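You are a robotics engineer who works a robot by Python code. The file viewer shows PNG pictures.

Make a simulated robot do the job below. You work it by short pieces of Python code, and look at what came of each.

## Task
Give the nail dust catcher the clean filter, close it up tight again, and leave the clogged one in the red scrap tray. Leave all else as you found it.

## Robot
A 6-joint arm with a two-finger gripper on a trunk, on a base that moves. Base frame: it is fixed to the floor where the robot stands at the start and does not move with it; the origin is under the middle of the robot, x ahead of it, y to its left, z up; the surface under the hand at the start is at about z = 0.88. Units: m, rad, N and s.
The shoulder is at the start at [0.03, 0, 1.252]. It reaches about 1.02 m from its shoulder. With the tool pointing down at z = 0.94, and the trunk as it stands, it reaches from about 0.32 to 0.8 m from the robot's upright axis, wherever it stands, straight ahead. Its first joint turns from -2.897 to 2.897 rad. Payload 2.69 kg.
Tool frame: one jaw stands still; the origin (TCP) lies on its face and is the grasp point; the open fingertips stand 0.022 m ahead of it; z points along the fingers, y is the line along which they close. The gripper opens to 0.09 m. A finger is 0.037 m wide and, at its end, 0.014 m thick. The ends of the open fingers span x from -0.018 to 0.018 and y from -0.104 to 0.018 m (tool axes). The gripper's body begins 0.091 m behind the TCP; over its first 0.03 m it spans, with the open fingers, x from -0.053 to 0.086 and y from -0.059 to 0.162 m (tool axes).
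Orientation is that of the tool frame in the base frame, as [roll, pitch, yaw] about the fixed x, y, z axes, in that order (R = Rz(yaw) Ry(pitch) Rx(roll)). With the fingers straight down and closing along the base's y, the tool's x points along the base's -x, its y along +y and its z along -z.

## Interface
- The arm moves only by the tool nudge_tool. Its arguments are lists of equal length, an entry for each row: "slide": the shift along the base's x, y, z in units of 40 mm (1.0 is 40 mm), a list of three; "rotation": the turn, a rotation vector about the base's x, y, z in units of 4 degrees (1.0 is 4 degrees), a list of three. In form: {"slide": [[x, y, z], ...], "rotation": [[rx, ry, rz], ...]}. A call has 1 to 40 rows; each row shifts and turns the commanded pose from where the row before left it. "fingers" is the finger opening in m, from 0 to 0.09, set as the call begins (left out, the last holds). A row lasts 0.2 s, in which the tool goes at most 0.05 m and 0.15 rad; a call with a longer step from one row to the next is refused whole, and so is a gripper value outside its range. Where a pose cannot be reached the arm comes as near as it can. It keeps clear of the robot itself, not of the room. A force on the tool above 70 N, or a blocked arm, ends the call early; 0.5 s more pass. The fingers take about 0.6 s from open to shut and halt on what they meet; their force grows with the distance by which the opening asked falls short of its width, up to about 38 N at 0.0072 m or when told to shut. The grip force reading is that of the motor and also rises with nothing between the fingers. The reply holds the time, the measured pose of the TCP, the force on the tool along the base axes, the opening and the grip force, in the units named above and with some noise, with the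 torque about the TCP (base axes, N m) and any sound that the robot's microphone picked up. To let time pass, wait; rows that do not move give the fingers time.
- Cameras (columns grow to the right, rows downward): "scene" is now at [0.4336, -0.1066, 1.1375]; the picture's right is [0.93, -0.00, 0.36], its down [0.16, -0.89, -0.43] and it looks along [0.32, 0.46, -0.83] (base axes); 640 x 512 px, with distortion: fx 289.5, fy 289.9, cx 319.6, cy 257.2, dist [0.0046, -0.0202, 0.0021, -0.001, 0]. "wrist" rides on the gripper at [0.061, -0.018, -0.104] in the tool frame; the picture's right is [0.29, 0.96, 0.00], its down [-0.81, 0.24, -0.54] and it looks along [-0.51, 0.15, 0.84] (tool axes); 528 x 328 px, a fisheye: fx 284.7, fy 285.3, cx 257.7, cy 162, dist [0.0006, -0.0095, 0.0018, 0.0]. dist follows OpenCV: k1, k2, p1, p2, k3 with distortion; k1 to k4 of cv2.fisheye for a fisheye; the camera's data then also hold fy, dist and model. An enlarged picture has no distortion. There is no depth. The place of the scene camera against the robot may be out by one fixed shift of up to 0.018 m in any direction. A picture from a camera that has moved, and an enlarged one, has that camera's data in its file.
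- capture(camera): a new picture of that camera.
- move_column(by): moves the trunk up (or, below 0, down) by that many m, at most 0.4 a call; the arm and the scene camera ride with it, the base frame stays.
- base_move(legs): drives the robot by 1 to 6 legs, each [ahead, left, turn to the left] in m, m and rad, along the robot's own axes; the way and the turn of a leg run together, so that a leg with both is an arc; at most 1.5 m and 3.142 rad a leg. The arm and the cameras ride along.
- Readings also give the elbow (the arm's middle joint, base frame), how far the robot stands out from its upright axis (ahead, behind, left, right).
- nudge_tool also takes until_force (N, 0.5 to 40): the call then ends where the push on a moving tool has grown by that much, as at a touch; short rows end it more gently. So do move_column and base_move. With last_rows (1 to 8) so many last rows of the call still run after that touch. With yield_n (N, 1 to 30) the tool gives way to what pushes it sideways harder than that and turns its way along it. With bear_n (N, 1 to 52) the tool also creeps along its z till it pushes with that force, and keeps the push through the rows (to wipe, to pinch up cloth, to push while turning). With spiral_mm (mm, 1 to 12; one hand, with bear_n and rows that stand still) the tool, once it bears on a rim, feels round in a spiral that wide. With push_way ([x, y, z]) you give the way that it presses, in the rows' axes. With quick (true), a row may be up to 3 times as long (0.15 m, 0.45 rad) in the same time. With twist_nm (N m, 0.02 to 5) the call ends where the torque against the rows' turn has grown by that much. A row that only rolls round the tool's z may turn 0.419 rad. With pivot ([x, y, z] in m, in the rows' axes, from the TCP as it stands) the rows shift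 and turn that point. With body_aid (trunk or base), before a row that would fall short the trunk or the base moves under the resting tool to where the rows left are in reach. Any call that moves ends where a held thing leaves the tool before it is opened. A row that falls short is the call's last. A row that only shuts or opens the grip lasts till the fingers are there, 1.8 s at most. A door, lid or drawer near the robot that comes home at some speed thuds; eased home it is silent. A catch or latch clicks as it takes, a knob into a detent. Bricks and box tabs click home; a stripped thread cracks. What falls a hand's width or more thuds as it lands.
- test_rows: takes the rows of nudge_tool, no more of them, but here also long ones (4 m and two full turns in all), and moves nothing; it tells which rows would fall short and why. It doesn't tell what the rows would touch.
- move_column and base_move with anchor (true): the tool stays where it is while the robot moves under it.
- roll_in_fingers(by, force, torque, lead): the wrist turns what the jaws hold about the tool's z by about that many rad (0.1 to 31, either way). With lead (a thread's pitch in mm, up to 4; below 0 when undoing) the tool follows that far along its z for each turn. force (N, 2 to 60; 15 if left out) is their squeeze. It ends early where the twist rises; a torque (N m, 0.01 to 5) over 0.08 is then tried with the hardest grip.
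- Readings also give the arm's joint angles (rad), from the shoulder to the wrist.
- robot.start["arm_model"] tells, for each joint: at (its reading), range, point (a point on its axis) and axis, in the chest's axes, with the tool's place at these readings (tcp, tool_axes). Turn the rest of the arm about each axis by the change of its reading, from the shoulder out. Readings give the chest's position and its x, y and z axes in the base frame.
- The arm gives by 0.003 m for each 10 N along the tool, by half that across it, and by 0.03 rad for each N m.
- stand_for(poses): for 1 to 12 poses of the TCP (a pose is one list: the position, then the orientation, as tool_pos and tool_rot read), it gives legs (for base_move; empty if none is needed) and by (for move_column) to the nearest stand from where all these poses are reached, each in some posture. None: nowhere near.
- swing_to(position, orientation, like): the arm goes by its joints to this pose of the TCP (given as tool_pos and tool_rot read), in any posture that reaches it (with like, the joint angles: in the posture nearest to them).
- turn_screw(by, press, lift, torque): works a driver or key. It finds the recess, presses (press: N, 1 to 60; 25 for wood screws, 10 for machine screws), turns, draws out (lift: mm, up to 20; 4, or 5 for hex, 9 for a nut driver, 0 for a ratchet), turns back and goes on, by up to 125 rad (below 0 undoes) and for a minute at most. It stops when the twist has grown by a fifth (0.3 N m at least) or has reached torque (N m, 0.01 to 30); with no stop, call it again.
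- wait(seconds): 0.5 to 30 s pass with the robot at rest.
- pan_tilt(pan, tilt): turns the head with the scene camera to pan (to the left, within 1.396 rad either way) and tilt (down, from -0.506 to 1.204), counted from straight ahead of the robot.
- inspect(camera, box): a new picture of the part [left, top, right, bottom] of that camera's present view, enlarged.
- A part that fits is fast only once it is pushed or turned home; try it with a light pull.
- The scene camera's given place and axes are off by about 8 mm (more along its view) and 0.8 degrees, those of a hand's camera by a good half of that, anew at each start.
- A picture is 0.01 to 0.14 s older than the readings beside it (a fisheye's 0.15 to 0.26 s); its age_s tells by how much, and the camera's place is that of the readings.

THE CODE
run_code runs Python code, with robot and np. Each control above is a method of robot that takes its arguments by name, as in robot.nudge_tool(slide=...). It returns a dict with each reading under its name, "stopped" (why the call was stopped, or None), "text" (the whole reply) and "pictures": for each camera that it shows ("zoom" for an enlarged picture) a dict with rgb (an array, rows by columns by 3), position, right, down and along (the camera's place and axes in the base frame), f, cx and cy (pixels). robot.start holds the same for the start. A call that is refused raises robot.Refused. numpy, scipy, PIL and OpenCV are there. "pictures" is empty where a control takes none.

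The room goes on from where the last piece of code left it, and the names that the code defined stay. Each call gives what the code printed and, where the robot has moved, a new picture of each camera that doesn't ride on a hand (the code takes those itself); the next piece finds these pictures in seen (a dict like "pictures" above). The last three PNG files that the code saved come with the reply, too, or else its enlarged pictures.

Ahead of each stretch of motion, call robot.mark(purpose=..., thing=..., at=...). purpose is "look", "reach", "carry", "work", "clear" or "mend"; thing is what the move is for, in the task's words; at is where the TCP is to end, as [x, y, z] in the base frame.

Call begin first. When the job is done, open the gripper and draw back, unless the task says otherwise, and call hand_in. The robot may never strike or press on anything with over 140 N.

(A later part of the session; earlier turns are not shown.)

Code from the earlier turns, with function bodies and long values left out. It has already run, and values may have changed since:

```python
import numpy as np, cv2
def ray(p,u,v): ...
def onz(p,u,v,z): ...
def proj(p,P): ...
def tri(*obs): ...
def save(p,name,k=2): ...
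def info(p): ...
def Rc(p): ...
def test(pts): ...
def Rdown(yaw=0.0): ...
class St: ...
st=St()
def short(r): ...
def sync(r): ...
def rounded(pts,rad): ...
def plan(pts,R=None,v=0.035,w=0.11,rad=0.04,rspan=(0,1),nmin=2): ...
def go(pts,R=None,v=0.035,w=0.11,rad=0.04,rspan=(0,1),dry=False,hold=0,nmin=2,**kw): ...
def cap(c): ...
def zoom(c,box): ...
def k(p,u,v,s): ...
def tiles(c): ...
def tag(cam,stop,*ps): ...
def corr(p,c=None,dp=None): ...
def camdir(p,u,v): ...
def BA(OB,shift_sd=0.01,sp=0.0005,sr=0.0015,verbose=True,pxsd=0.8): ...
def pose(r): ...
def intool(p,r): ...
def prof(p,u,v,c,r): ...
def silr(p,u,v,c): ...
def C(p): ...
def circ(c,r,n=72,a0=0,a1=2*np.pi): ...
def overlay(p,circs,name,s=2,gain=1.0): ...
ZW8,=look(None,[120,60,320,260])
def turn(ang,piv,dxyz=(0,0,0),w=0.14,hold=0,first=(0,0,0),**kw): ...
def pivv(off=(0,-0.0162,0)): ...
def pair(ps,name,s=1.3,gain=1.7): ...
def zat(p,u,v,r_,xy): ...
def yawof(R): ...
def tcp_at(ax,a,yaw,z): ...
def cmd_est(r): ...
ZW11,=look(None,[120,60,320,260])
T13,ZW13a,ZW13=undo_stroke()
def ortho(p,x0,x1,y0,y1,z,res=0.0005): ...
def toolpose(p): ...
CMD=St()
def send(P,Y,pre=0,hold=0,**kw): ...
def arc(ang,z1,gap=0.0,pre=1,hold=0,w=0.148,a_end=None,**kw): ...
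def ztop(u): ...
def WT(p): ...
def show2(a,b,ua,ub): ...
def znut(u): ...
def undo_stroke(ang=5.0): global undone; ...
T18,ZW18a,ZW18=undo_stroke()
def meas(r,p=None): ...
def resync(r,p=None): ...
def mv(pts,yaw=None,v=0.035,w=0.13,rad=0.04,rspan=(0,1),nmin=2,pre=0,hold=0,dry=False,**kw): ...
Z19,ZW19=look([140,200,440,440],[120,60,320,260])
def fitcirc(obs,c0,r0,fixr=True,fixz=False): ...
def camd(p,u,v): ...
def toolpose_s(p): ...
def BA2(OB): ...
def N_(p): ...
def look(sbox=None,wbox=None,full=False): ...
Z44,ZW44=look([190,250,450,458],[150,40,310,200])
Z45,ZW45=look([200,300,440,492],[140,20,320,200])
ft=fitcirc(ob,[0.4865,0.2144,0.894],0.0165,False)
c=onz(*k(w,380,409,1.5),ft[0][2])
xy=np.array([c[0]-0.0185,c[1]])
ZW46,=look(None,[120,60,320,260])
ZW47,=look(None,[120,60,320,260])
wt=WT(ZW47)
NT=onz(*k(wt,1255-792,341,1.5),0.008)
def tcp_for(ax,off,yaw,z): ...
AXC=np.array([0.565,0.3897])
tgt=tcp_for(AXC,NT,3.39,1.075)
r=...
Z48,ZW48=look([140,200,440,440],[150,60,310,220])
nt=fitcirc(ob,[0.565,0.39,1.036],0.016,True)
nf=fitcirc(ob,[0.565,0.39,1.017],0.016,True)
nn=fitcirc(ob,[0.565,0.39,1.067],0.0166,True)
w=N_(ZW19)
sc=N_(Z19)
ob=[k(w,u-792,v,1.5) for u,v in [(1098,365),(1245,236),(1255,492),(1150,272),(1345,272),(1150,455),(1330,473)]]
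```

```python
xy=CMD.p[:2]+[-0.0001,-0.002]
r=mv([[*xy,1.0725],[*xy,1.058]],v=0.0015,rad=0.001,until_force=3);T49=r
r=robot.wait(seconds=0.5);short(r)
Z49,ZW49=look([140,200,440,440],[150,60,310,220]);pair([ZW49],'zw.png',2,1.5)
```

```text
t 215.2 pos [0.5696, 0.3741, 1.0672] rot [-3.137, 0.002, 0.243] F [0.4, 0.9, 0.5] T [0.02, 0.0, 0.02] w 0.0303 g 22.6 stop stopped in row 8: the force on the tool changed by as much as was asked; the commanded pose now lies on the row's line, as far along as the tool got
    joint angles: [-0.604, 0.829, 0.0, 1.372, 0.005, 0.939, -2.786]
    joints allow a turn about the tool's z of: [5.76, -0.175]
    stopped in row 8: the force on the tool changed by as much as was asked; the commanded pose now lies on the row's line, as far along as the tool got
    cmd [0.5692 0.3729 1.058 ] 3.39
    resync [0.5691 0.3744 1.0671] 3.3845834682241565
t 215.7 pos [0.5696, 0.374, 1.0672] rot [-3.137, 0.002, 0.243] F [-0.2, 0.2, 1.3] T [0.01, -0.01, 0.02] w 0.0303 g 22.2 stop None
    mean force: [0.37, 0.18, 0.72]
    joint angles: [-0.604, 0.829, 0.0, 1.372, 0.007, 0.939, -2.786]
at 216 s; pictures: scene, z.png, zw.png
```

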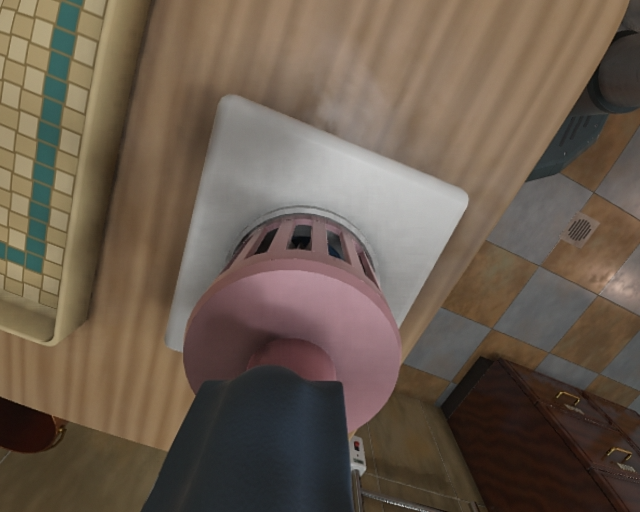

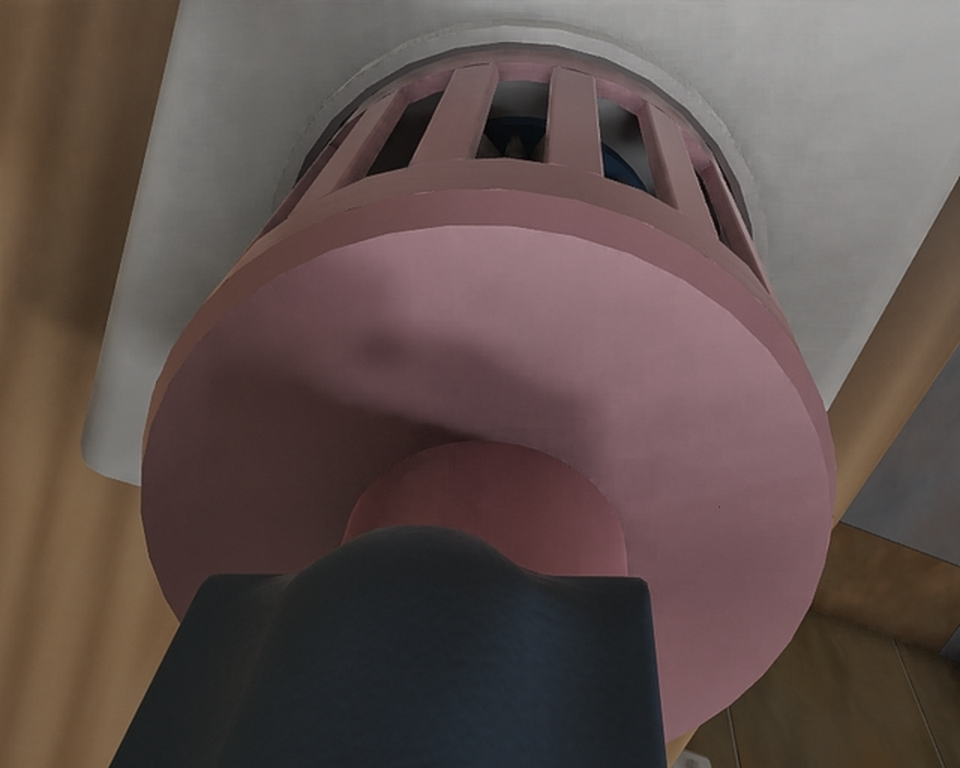

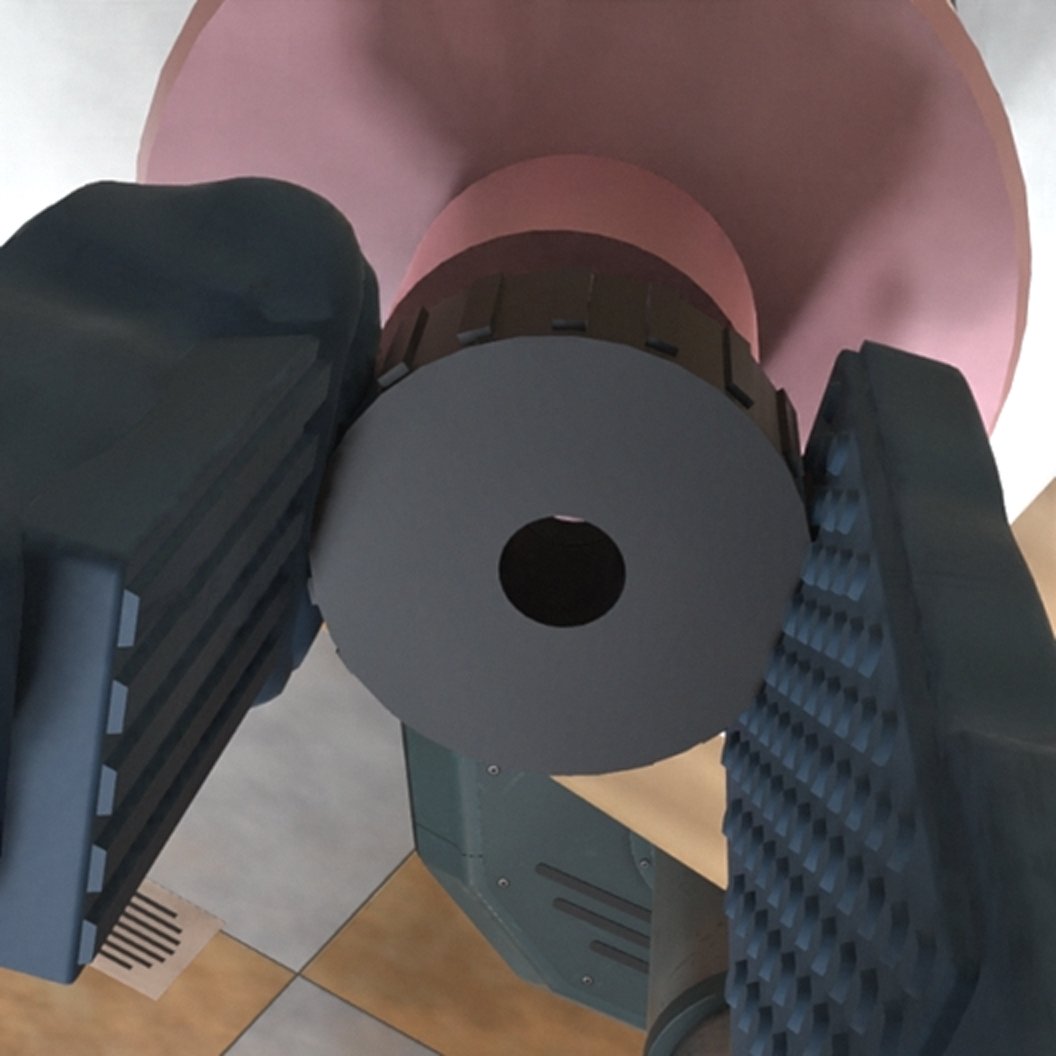

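```python
w=N_(ZW49);sc=N_(Z49)
ob=[k(w,*uv,2) for uv in [(572,154),(490,175),(430,230),(660,181),(730,245)]]+[k(sc,*uv,1.5) for uv in [(482,440),(410,456),(362,498),(560,459),(612,503)]]
nf=fitcirc(ob,[0.565,0.39,1.017],0.016,True);print('neck foot',nf)
ob=[k(w,*uv,2) for uv in [(560,230),(470,251),(400,305),(660,257),(730,315)]]
print('neck top',fitcirc(ob,[0.565,0.39,nf[0][2]+0.0192],0.016,True,True))
ob=[k(w,*uv,2) for uv in [(310,560),(555,336),(575,774),(400,385),(730,400),(400,718),(700,743),(809,545)]]
nn=fitcirc(ob,[0.565,0.39,1.06],0.0166,True);print('nut',nn,onz(*k(w,562,571,2),CMD.p[2]-0.008))
print(toolpose(ZW49)[0],toolpose(ZW49)[1].apply([0,0,1]),toolpose(ZW48)[0],toolpose(ZW48)[1].apply([0,0,1]))
```

```text
neck foot (array([0.5639, 0.3904, 1.0159, 0.016 ]), np.float64(0.0002716975980144136))
neck top (array([0.564 , 0.3901, 1.0351, 0.016 ]), np.float64(7.511342275012128e-05))
nut (array([0.566 , 0.3895, 1.0615, 0.0166]), np.float64(0.00017570470975399738)) [0.5648 0.3891 1.0591]
[0.5687 0.3746 1.0669] [-0.0045  0.0023 -1.    ] [0.5672 0.376  1.0744] [-0.003   0.0037 -1.    ]
at 216 s; pictures: none, as the robot has not moved
```

```python
p0=CMD.p.copy();d=np.array([-0.0015,0.0010,0])
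P=[p0+d*0.5,p0+d,p0+d+[0,0,-0.0005]]+[p0+d+[0,0,-0.001*i] for i in range(1,8)]
r=send(P,[CMD.yaw]*len(P),until_force=4)
r=robot.wait(seconds=0.5);short(r);resync(r);T50=r
Z50,ZW50=look([140,200,440,440],[150,60,310,220]);pair([ZW50],'zw.png',2,1.5);print(CMD.p)
```

```text
t 218.3 pos [0.5679, 0.3761, 1.0633] rot [-3.138, 0.0, 0.243] F [2.4, 1.6, -1.5] T [-0.05, -0.05, -0.03] w 0.0303 g 22.1 stop stopped in row 10: the force on the tool changed by as much as was asked; the commanded pose now lies on the row's line, as far along as the tool got
    joint angles: [-0.609, 0.833, 0.0, 1.379, 0.002, 0.929, -2.779]
    joints allow a turn about the tool's z of: [5.76, -0.175]
    stopped in row 10: the force on the tool changed by as much as was asked; the commanded pose now lies on the row's line, as far along as the tool got
    cmd [0.5676 0.3754 1.0601] 3.385
t 218.8 pos [0.5679, 0.3761, 1.0633] rot [-3.138, 0.0, 0.243] F [1.8, 2.2, -1.1] T [-0.08, -0.05, -0.05] w 0.0303 g 22.1 stop None
    mean force: [1.83, 1.66, -1.06]
    joint angles: [-0.609, 0.831, 0.0, 1.379, 0.002, 0.929, -2.779]
[0.5677 0.3764 1.0631]
at 219 s; pictures: scene, z.png, zw.png
```

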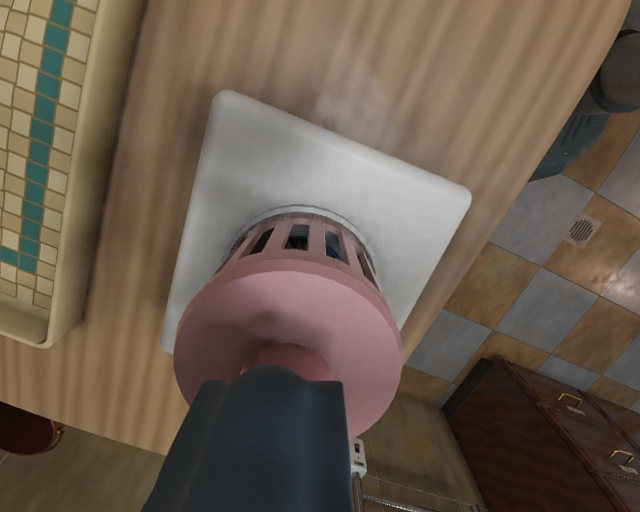

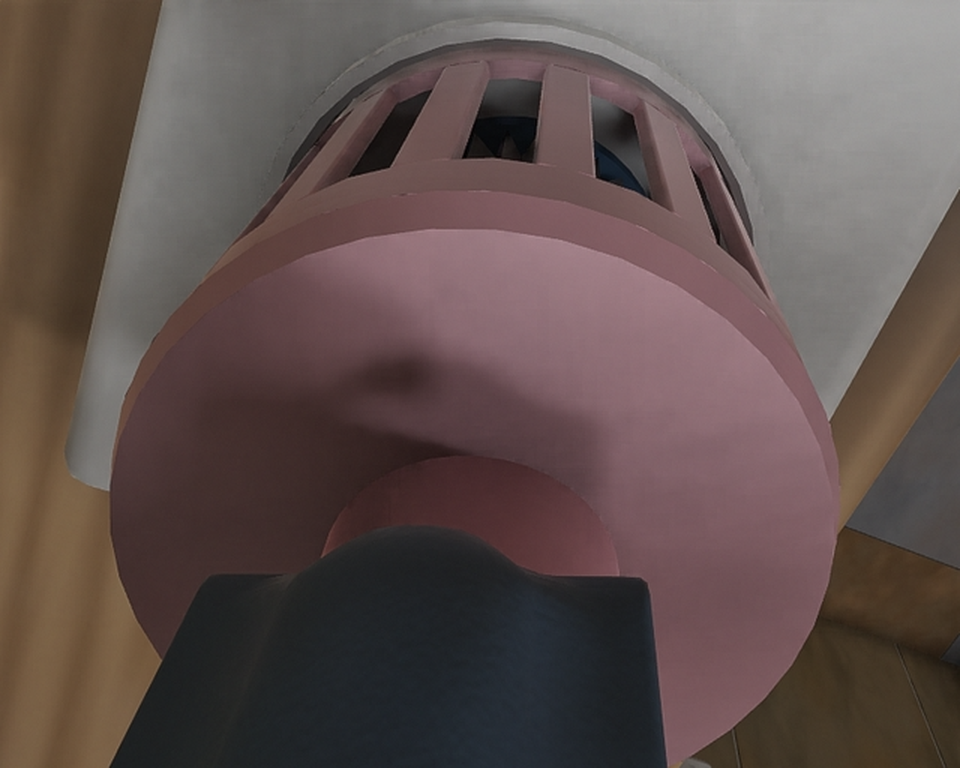

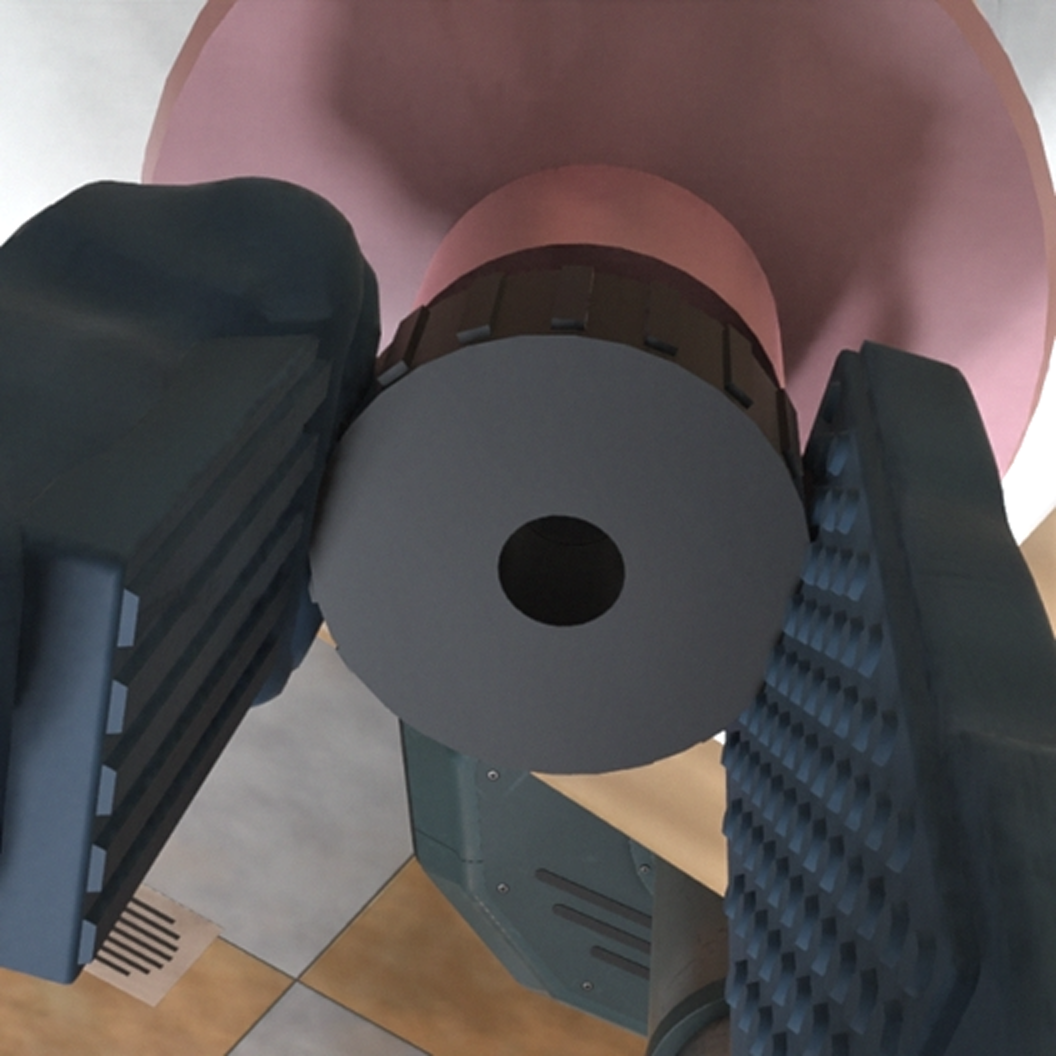

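```python
v=Rdown(CMD.yaw).apply([0,-0.0155,0]);AXC=CMD.p[:2]+v[:2]+[0.0004,0.0004];print(AXC)
A_NUT=0.0156;PITCH=0.00125
robot.mark(purpose='work',thing='nut of the nail dust catcher',at=tcp_at(AXC,A_NUT,-1.61,1.058).tolist())
z0=CMD.p[2];n=36;kk=np.arange(n);wt=np.minimum(1,np.minimum(kk+1,n-kk)/2.0);u=np.cumsum(wt)/wt.sum();Y=CMD.yaw-5.1*u
P=[tcp_at(AXC,A_NUT,Y[i],z0-0.0012*min(1,(i+1)/2)-5.1*u[i]/(2*np.pi)*PITCH) for i in range(n)]
r=send(P,Y,hold=3);T51=r;done=5.1
Z51,ZW51=look([170,140,470,380],[150,60,310,220]);pair([ZW50,ZW51],'zw.png',1.5,1.7)
```

```text
[0.5644 0.3918]
t 226.6 pos [0.5795, 0.3883, 1.0613] rot [-3.136, 0.001, 1.427] F [-5.8, -1.3, 2.7] T [0.03, -0.06, 0.07] w 0.0303 g 22.5 stop None
    mean force: [-4.36, -2.12, 2.51]
    joint angles: [-0.614, 0.88, 0.0, 1.288, 0.003, 0.976, 2.328]
    joints allow a turn about the tool's z of: [0.698, -5.236]
    cmd [0.5799 0.3896 1.0609] -1.715
at 227 s; pictures: scene, z.png, zw.png
```

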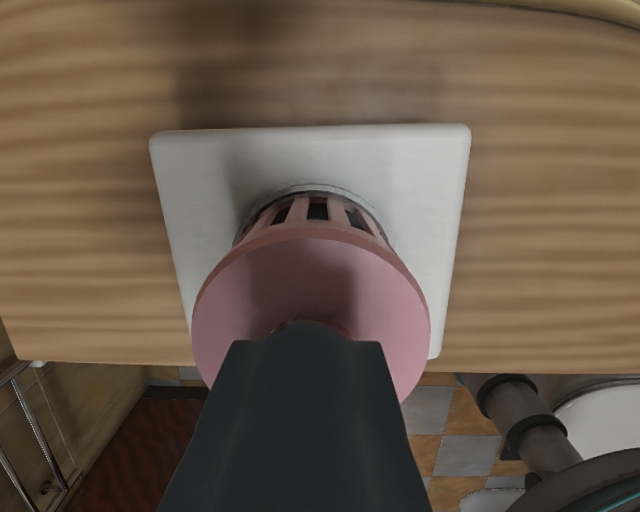

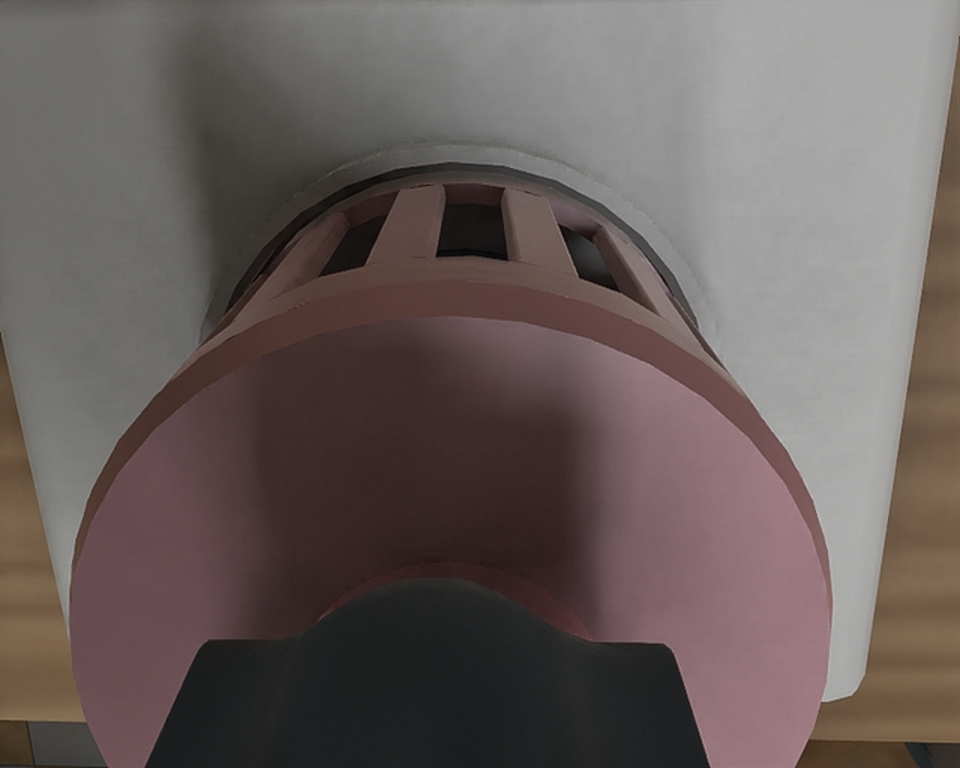

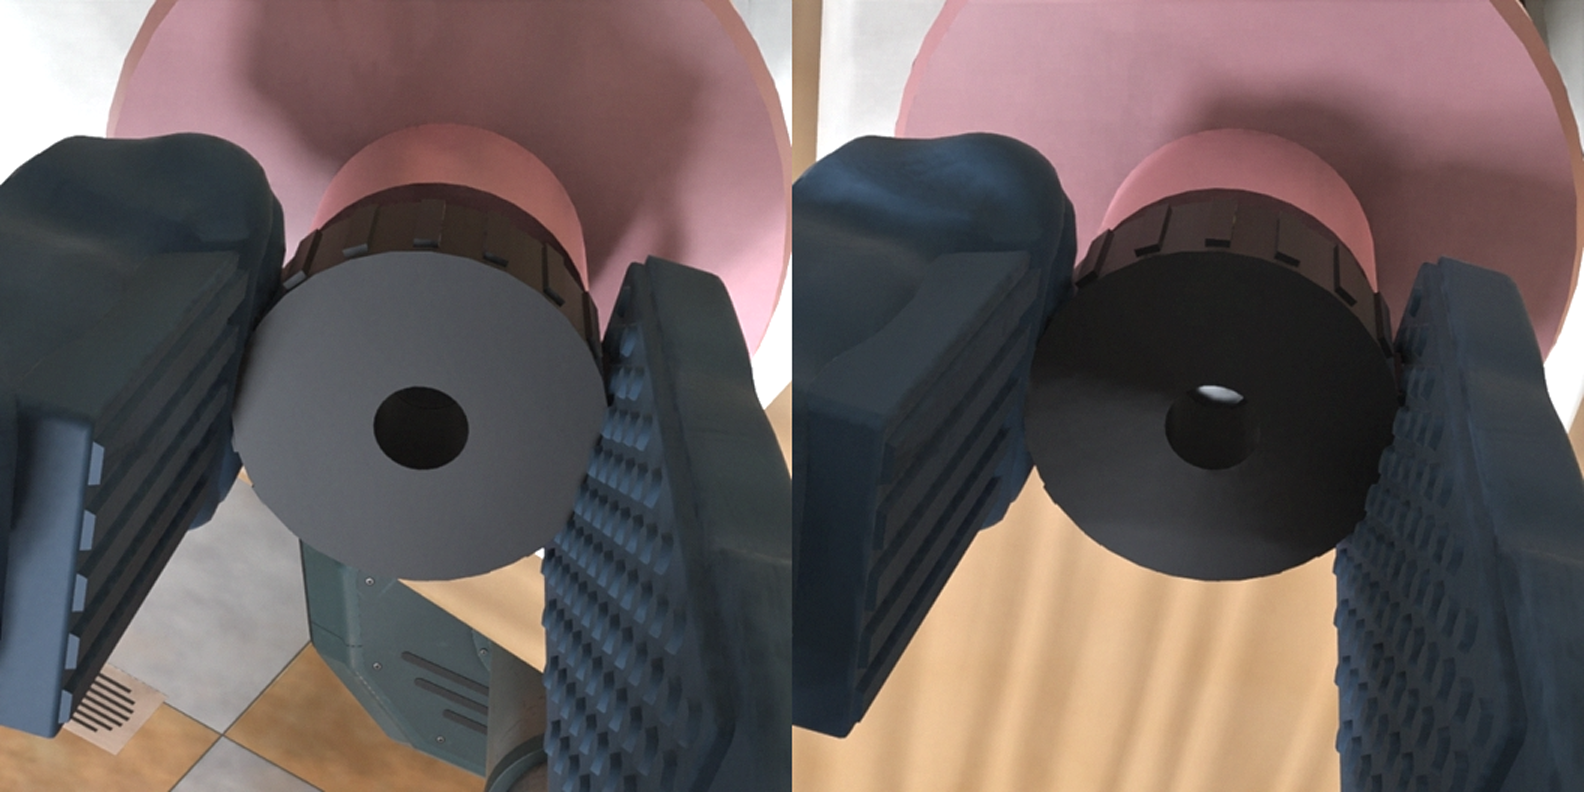

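```python
left=20.0;AXC=np.array([0.564,0.3903]);A_NUT=0.0162
def ztop(u): return 1.0513+u/(2*np.pi)*PITCH
def back(ang,depth=0.0055):
    r=st.last;CMD.p=np.array(meas(r)[0])
    r=arc(ang,ztop(max(left,0))+depth,gap=0.003,fingers=0.046,pre=2,a_end=0.0188,hold=0)
    return r
def tight(ang,fingers=0.028,tw=0.3):
    global left
    y0=CMD.yaw
    r=arc(-ang,CMD.p[2]-ang/(2*np.pi)*PITCH-0.0003,fingers=fingers,pre=3,hold=2,twist_nm=tw)
    if r['stopped']:
        CMD.yaw=np.pi/2-0.95-r['joint angles'][6];resync(r)
    left-=y0-CMD.yaw;print('left',left);return r
ims=[]
for i in range(2):
    r=back(5.0)
    if r['stopped']: break
    r=tight(5.0)
    b,=look(None,[150,60,310,220]);ims.append(b)
    if r['stopped']: break
pair(ims,'zw.png',1.5,1.7)
```

```text
t 235.6 pos [0.5674, 0.3708, 1.0616] rot [3.141, 0.003, 0.149] F [0.5, 0.3, -0.2] T [0.02, -0.02, 0.01] w 0.0453 g 0.0 stop None
    joint angles: [-0.604, 0.829, 0.0, 1.388, -0.002, 0.922, -2.684]
    joints allow a turn about the tool's z of: [5.585, -0.175]
    cmd [0.5667 0.3717 1.0608] 3.285
t 244.3 pos [0.5812, 0.3882, 1.0603] rot [3.141, 0.0, 1.422] F [-0.3, 4.9, -0.4] T [0.02, -0.05, -0.07] w 0.0328 g 22.3 stop None
    mean force: [-0.02, 4.73, -0.19]
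    joint angles: [-0.613, 0.874, 0.0, 1.302, 0.0, 0.958, 2.335]
    joints allow a turn about the tool's z of: [0.698, -5.236]
    cmd [0.58   0.388  1.0595] -1.715
left 15.0
t 253.3 pos [0.5662, 0.3708, 1.0607] rot [-3.14, 0.0, 0.151] F [-0.1, -0.4, 0.5] T [-0.02, 0.01, -0.04] w 0.0456 g 0.0 stop None
    joint angles: [-0.604, 0.827, 0.0, 1.395, 0.002, 0.916, -2.688]
    joints allow a turn about the tool's z of: [5.585, -0.175]
    cmd [0.5667 0.3717 1.0598] 3.285
t 261.6 pos [0.5804, 0.3871, 1.0593] rot [-3.136, 0.0, 1.424] F [-1.3, 2.1, 0.8] T [0.1, -0.03, -0.04] w 0.0309 g 15.0 stop None
    mean force: [-1.99, 2.74, -0.07]
    joint angles: [-0.613, 0.878, 0.0, 1.295, 0.002, 0.97, 2.328]
    joints allow a turn about the tool's z of: [0.698, -5.236]
    cmd [0.58   0.388  1.0585] -1.715
left 10.0
at 262 s; pictures: scene, zw.png
```

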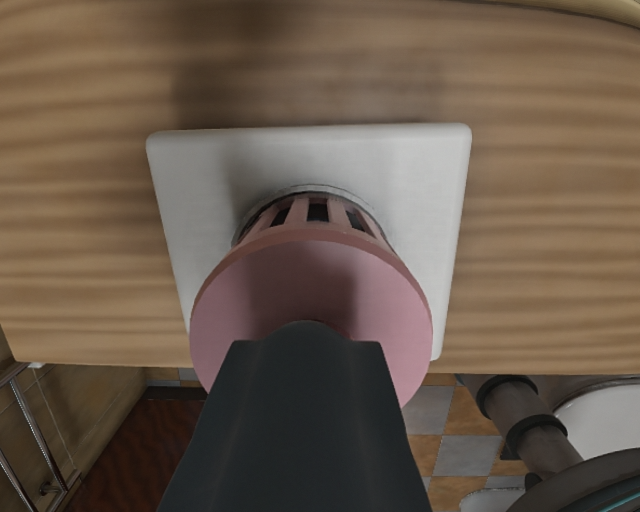

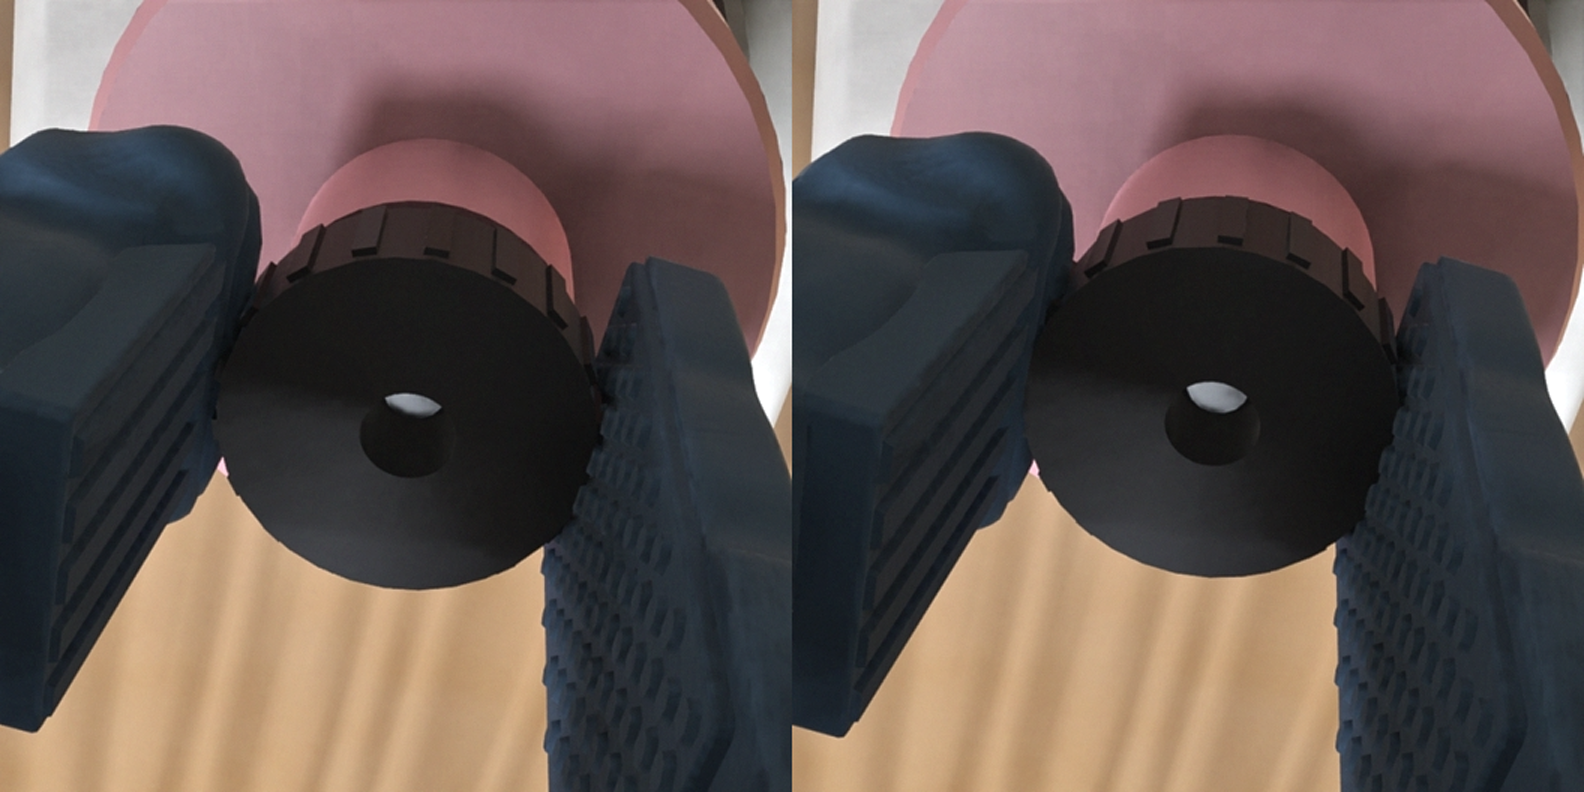

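```python
AXC=np.array([0.5638,0.3907])
r=back(5.0,0.006)
r=tight(5.0);T53=r
ZW53,=look(None,[190,110,270,190]);pair([ZW53],'zw.png',1.5,2.2)
def stud_depth(p,cen,edge,s,ztool):
    q=WT(p);c=onz(*k(q,*cen,s),ztool);o,d=ray(*k(q,*edge,s));h=(c-o)[:2];L=np.linalg.norm(h);h/=L
    t=(L+0.0029)/(d[:2]@h);return (o+t*d)[2]-ztool
print('start',stud_depth(ZW8,(460,324),(463,323.2),1.5,0.009),'1.9',stud_depth(ZW11,(448,336.5),(453,335),1.5,0.009),'6.9',stud_depth(ZW13a,(444,320),(449,316),1.5,0.008),'20.5',stud_depth(ZW18a,(420,367),(426,348.5),1.5,0.001))
print('now-5',stud_depth(ims[1],(1212-792,423),(1217-792,412.5),1.5,0.006))
```

```text
t 269.6 pos [0.5683, 0.3691, 1.0616] rot [-3.14, 0.009, 0.145] F [0.2, -0.2, -0.2] T [0.01, 0.02, 0.02] w 0.0455 g 0.1 stop None
    joint angles: [-0.6, 0.831, 0.0, 1.384, 0.005, 0.929, -2.691]
    joints allow a turn about the tool's z of: [5.585, -0.175]
    cmd [0.5665 0.3721 1.0593] 3.285
t 278.3 pos [0.5794, 0.3876, 1.0587] rot [3.138, 0.006, 1.425] F [1.0, 5.9, -0.3] T [0.07, -0.08, -0.07] w 0.0325 g 21.8 stop None
    mean force: [0.58, 4.93, -0.14]
    joint angles: [-0.614, 0.876, 0.0, 1.3, -0.003, 0.963, 2.334]
    joints allow a turn about the tool's z of: [0.698, -5.236]
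    cmd [0.5798 0.3884 1.058 ] -1.715
left 4.999999999999999
start 0.0057239462142063356 1.9 0.005817661904706112 6.9 0.006686860276232949 20.5 0.009379783348657703
now-5 0.007407116540574498
at 278 s; pictures: scene, zw.png
```

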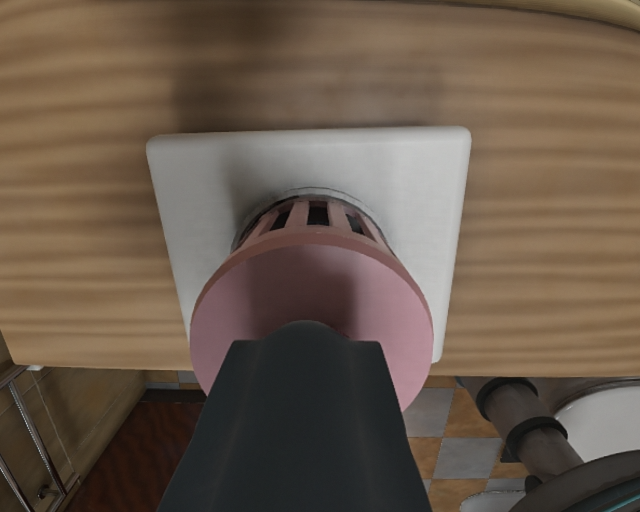

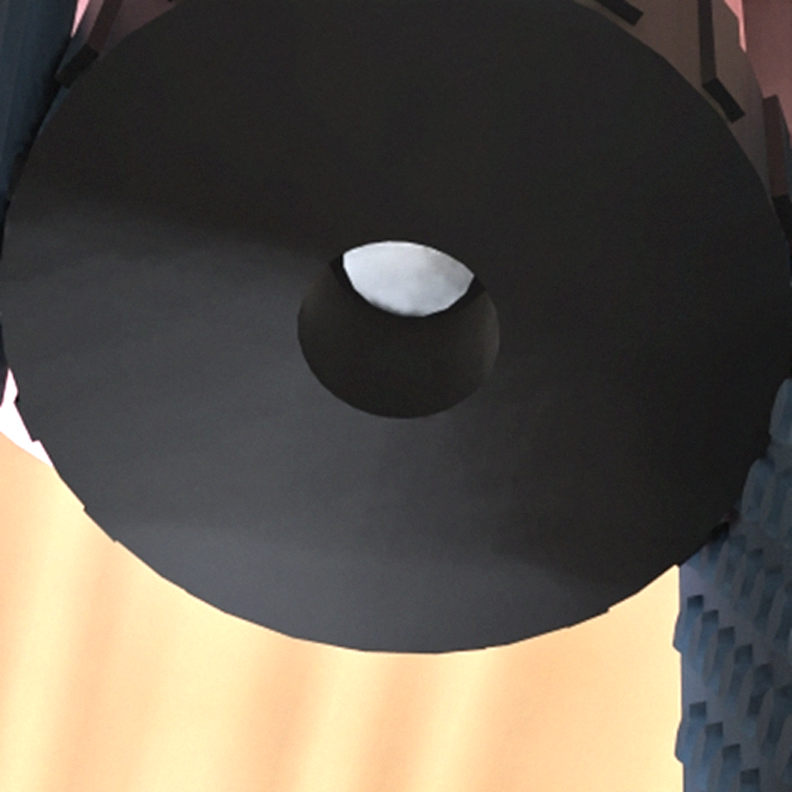

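```python
print('now',stud_depth(ZW53,(398,329),(402,316),1.5,0.006))
r=back(5.1,0.0062);T54=r
r=robot.wait(seconds=0.5);sync(r)
Z54,ZW54=look([140,200,440,440],[150,60,310,220]);pair([ZW54],'zw.png',2,1.6);S54=cap('scene');tag('s',54,S54)
```

```text
now 0.00645732154550902
t 287.1 pos [0.5687, 0.3707, 1.0605] rot [3.141, 0.009, 0.248] F [-0.5, 0.1, 0.2] T [0.03, -0.01, -0.01] w 0.0463 g 0.0 stop None
    joint angles: [-0.602, 0.834, 0.0, 1.381, 0.003, 0.93, -2.789]
    joints allow a turn about the tool's z of: [5.76, -0.175]
    cmd [0.5683 0.3725 1.0585] 3.385
at 288 s; pictures: scene, z.png, zw.png
```

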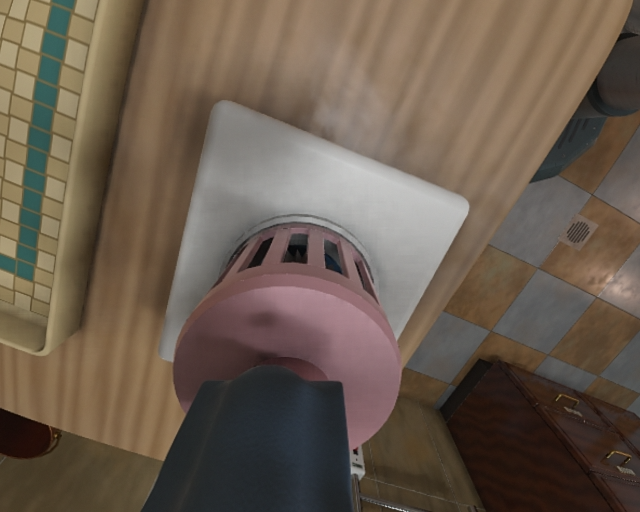

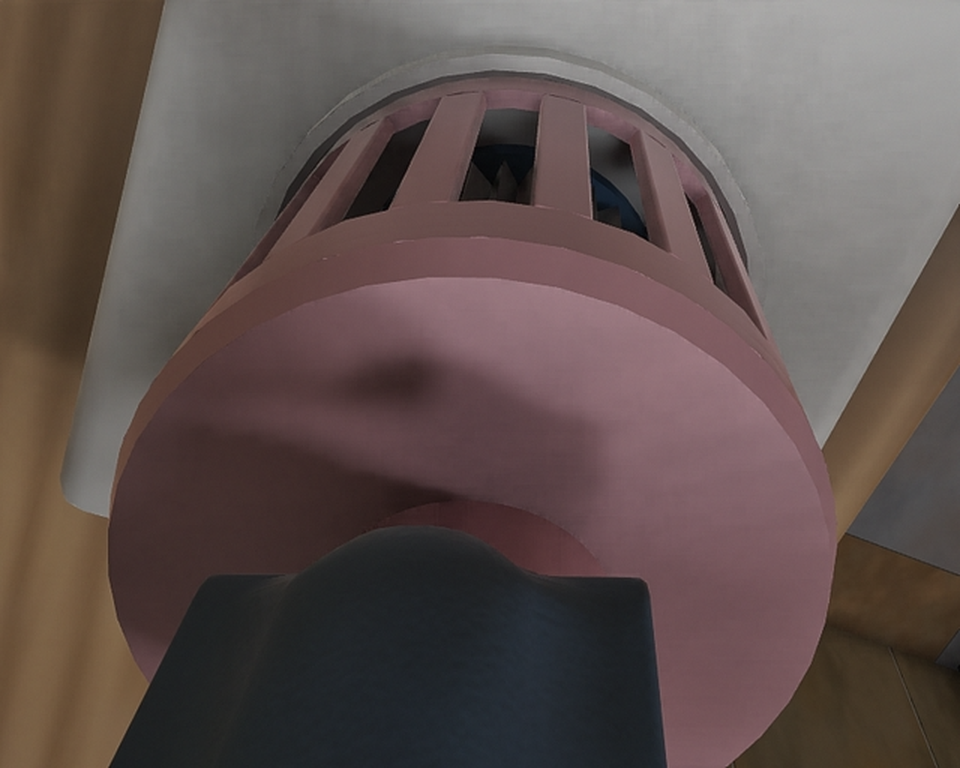

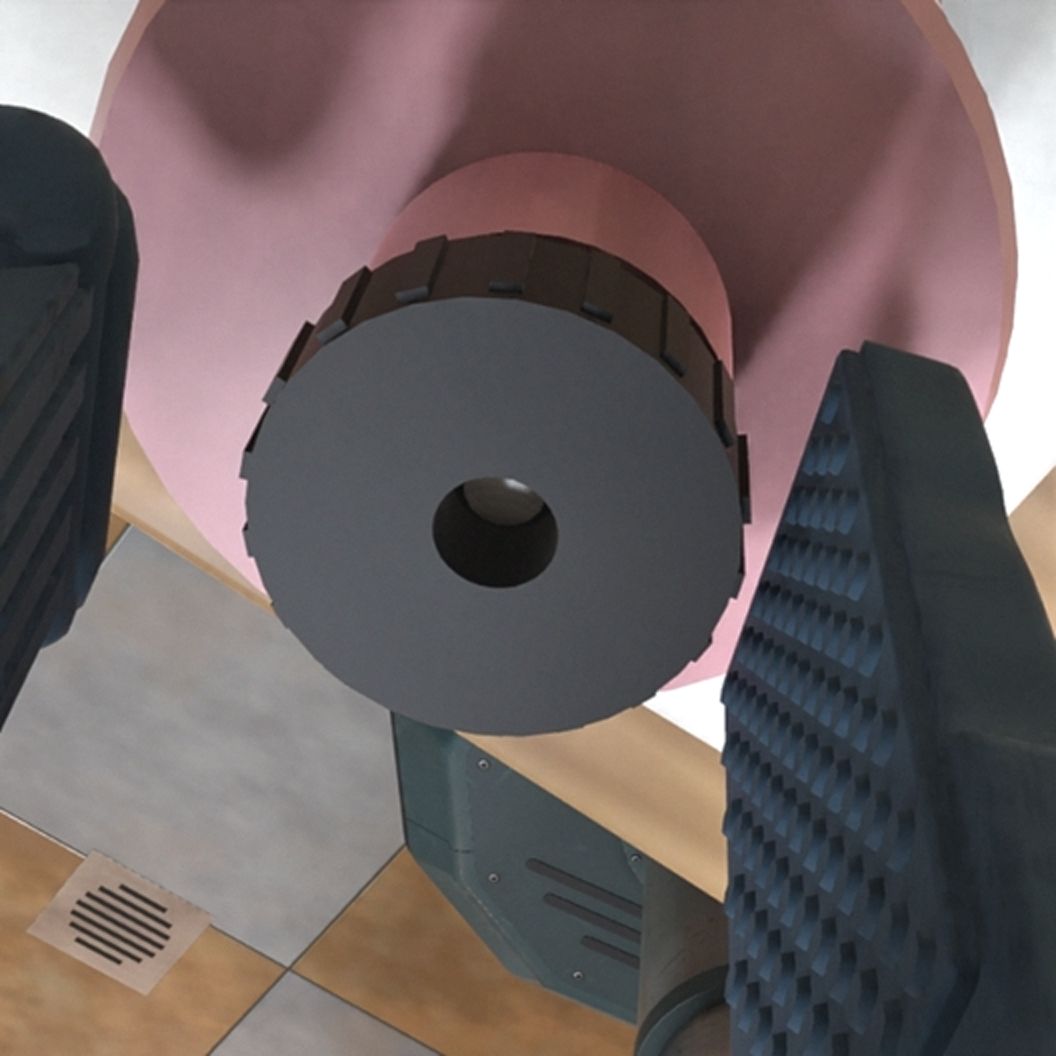

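```python
w=N_(ZW54);sc=N_(Z54)
ob=[k(w,*uv,2) for uv in [(245,520),(490,297),(510,736),(335,343),(665,362),(335,680),(640,703),(744,540)]]
nn=fitcirc(ob,[0.565,0.39,1.053],0.0166,True);print('nut',nn,CMD.p)
ob=[k(w,*uv,2) for uv in [(540,151),(460,170),(400,215),(630,176),(705,240)]]+[k(sc,*uv,1.5) for uv in [(460,501),(400,513),(540,516),(595,557)]]
nf=fitcirc(ob,[0.565,0.39,1.017],0.016,True);print('neck foot',nf)
zt=nf[0][2]+0.0192+0.0150+0.0009;c=onz(*k(w,495,532,2),zt);print(c,CMD.p[2]-zt)
AXC=(c[:2]+nn[0][:2])/2;print(AXC)
assert np.linalg.norm(AXC-[0.5638,0.3907])<0.004
r=send([tcp_at(AXC,0.0178,CMD.yaw,zt+0.0068)],[CMD.yaw])
A_NUT=0.0163
r=tight(3.3,fingers=0.025,tw=0.3)
ZW55,=look(None,[150,60,310,220])
if not r['stopped']:
    y0=CMD.yaw
    r=arc(-2.1,CMD.p[2]-0.0005,pre=0,w=0.056,twist_nm=0.3)
    if r['stopped']:
        CMD.yaw=np.pi/2-0.95-r['joint angles'][6];resync(r)
    left-=y0-CMD.yaw;print('left',left)
T56=r
r=robot.wait(seconds=0.5);short(r)
ZW56,=look(None,[150,60,310,220]);pair([ZW55,ZW56],'zw.png',1.5,1.7)
```

```text
nut (array([0.5646, 0.3924, 1.051 , 0.0166]), np.float64(0.00022749248672272043)) [0.5683 0.3725 1.0585]
neck foot (array([0.5638, 0.3912, 1.0137, 0.016 ]), np.float64(0.00019516566859343817))
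[0.5635 0.3922 1.0488] 0.009687065616970525
[0.5641 0.3923]
t 288.1 pos [0.5669, 0.3741, 1.0578] rot [3.141, 0.009, 0.246] F [-0.2, -0.2, -0.8] T [0.02, 0.0, 0.0] w 0.0463 g 0.1 stop None
    joint angles: [-0.607, 0.843, 0.0, 1.372, 0.003, 0.93, -2.782]
    joints allow a turn about the tool's z of: [5.76, -0.175]
    cmd [0.5683 0.375  1.0556] 3.385
t 294.5 pos [0.5628, 0.406, 1.0575] rot [3.141, -0.001, -3.058] F [-2.6, -3.3, -0.4] T [-0.03, 0.11, -0.02] w 0.0311 g 36.4 stop None
    mean force: [-3.04, -3.18, -0.28]
    joint angles: [-0.653, 0.873, 0.0, 1.312, -0.002, 0.955, 0.571]
    joints allow a turn about the tool's z of: [2.443, -3.491]
    cmd [0.5627 0.4085 1.0547] 0.085
left 1.7000000000000006
t 302.6 pos [0.5795, 0.3887, 1.058] rot [-3.138, 0.005, 1.44] F [-1.4, -1.4, -0.5] T [0.02, -0.01, 0.02] w 0.0311 g 35.4 stop stopped in row 34: the torque grew by the amount asked; the commanded pose is now the measured one
    joint angles: [-0.616, 0.885, 0.0, 1.29, -0.002, 0.969, 2.32]
    joints allow a turn about the tool's z of: [0.698, -5.236]
    stopped in row 34: the torque grew by the amount asked; the commanded pose is now the measured one
    cmd [0.5788 0.3853 1.0542] -2.015
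left -0.08620327044997333
t 303.2 pos [0.5795, 0.3887, 1.058] rot [-3.14, 0.005, 1.442] F [0.0, -0.7, 0.3] T [-0.07, -0.02, -0.03] w 0.0307 g 35.5 stop None
    mean force: [-1.55, -0.65, 0.01]
    joint angles: [-0.616, 0.885, 0.0, 1.29, -0.002, 0.969, 2.318]
at 303 s; pictures: scene, zw.png
```

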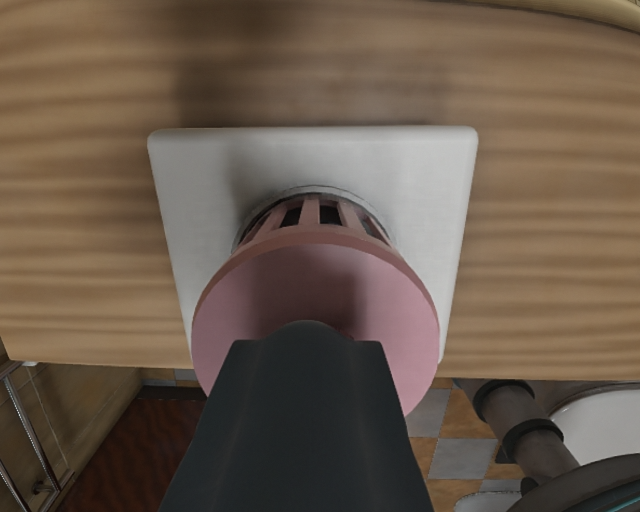

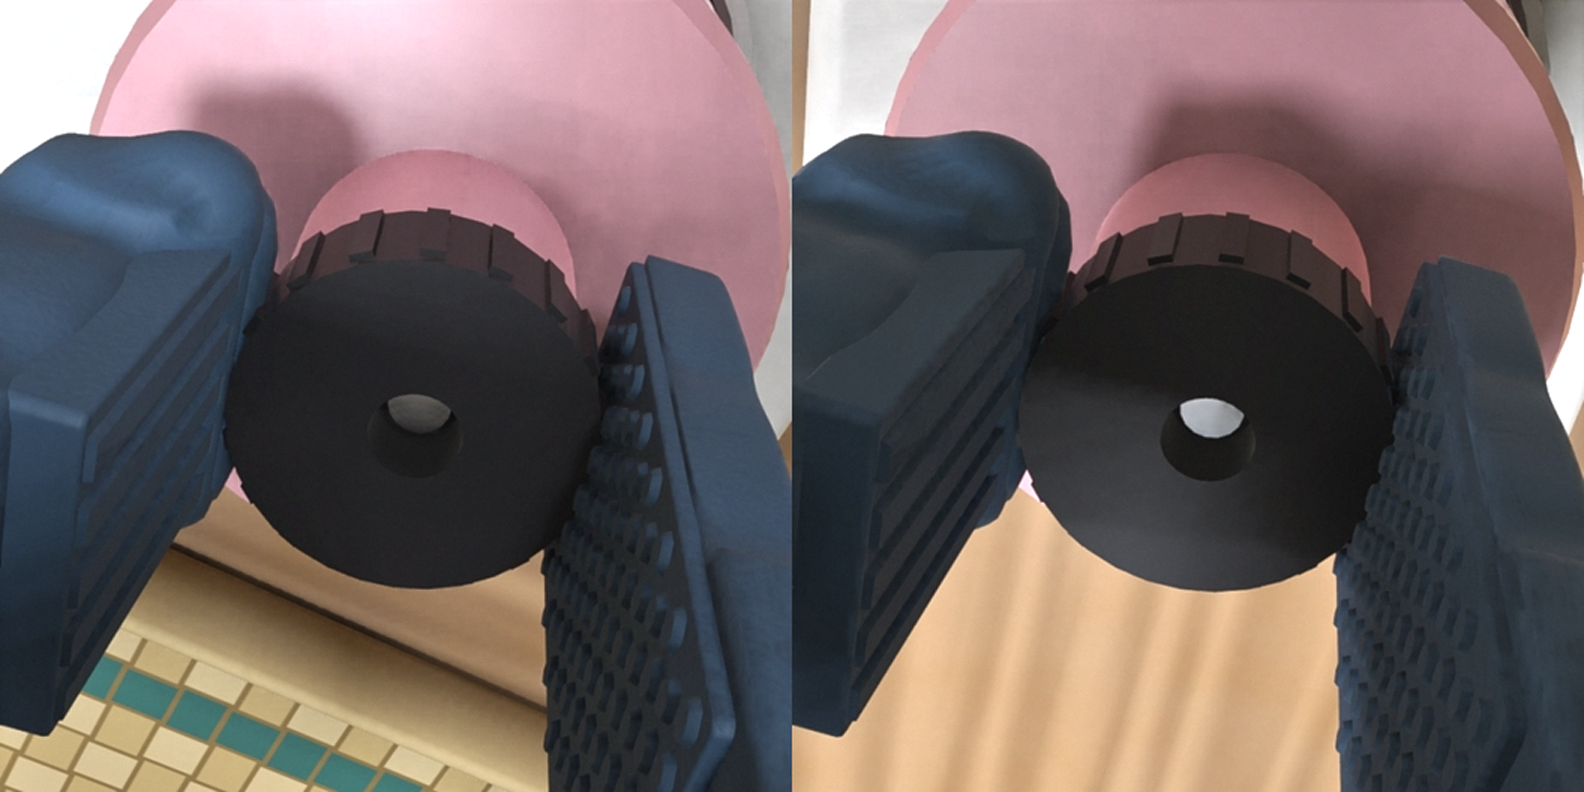

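```python
print('depth',stud_depth(ZW56,(1208-792,439),(1211-792,438),1.5,0.005))
S56=cap('scene');tag('s',56,S56)
v=Rdown(CMD.yaw).apply([-0.0005,-0.016,0]);AXC=CMD.p[:2]+v[:2];print(AXC,CMD.yaw)
Y=CMD.yaw-0.012*np.arange(1,15)
P=[tcp_for(AXC,[-0.0005,-0.016,0],y,CMD.p[2]-0.0005) for y in Y]
j0=r['joint angles'][6]
r=send(P,Y,twist_nm=0.42);T57=r
if r['stopped']: resync(r)
print('turned',r['joint angles'][6]-j0)
r=robot.wait(seconds=0.5);short(r)
ZW57,=look(None,[150,60,310,220]);pair([ZW56,ZW57],'zw.png',1.5,1.7)
```

```text
depth 0.005348933680894817
[0.5636 0.3907] -1.7016106168601786
t 308.1 pos [0.5799, 0.387, 1.0565] rot [-3.135, 0.0, 1.282] F [-1.4, 3.0, 2.9] T [0.05, -0.04, 0.39] w 0.0311 g 36.5 stop None
    joint angles: [-0.611, 0.88, 0.0, 1.3, 0.005, 0.96, 2.468]
    joints allow a turn about the tool's z of: [0.524, -5.411]
    cmd [0.579  0.3865 1.057 ] -1.87
turned 0.1499999999999999
t 308.6 pos [0.5799, 0.3869, 1.0566] rot [-3.137, 0.001, 1.277] F [-1.5, 3.1, 2.8] T [0.03, -0.11, 0.23] w 0.0311 g 35.8 stop None
    mean force: [-1.82, 3.06, 2.32]
    joint angles: [-0.611, 0.88, 0.0, 1.3, 0.003, 0.96, 2.475]
at 309 s; pictures: scene, zw.png
```

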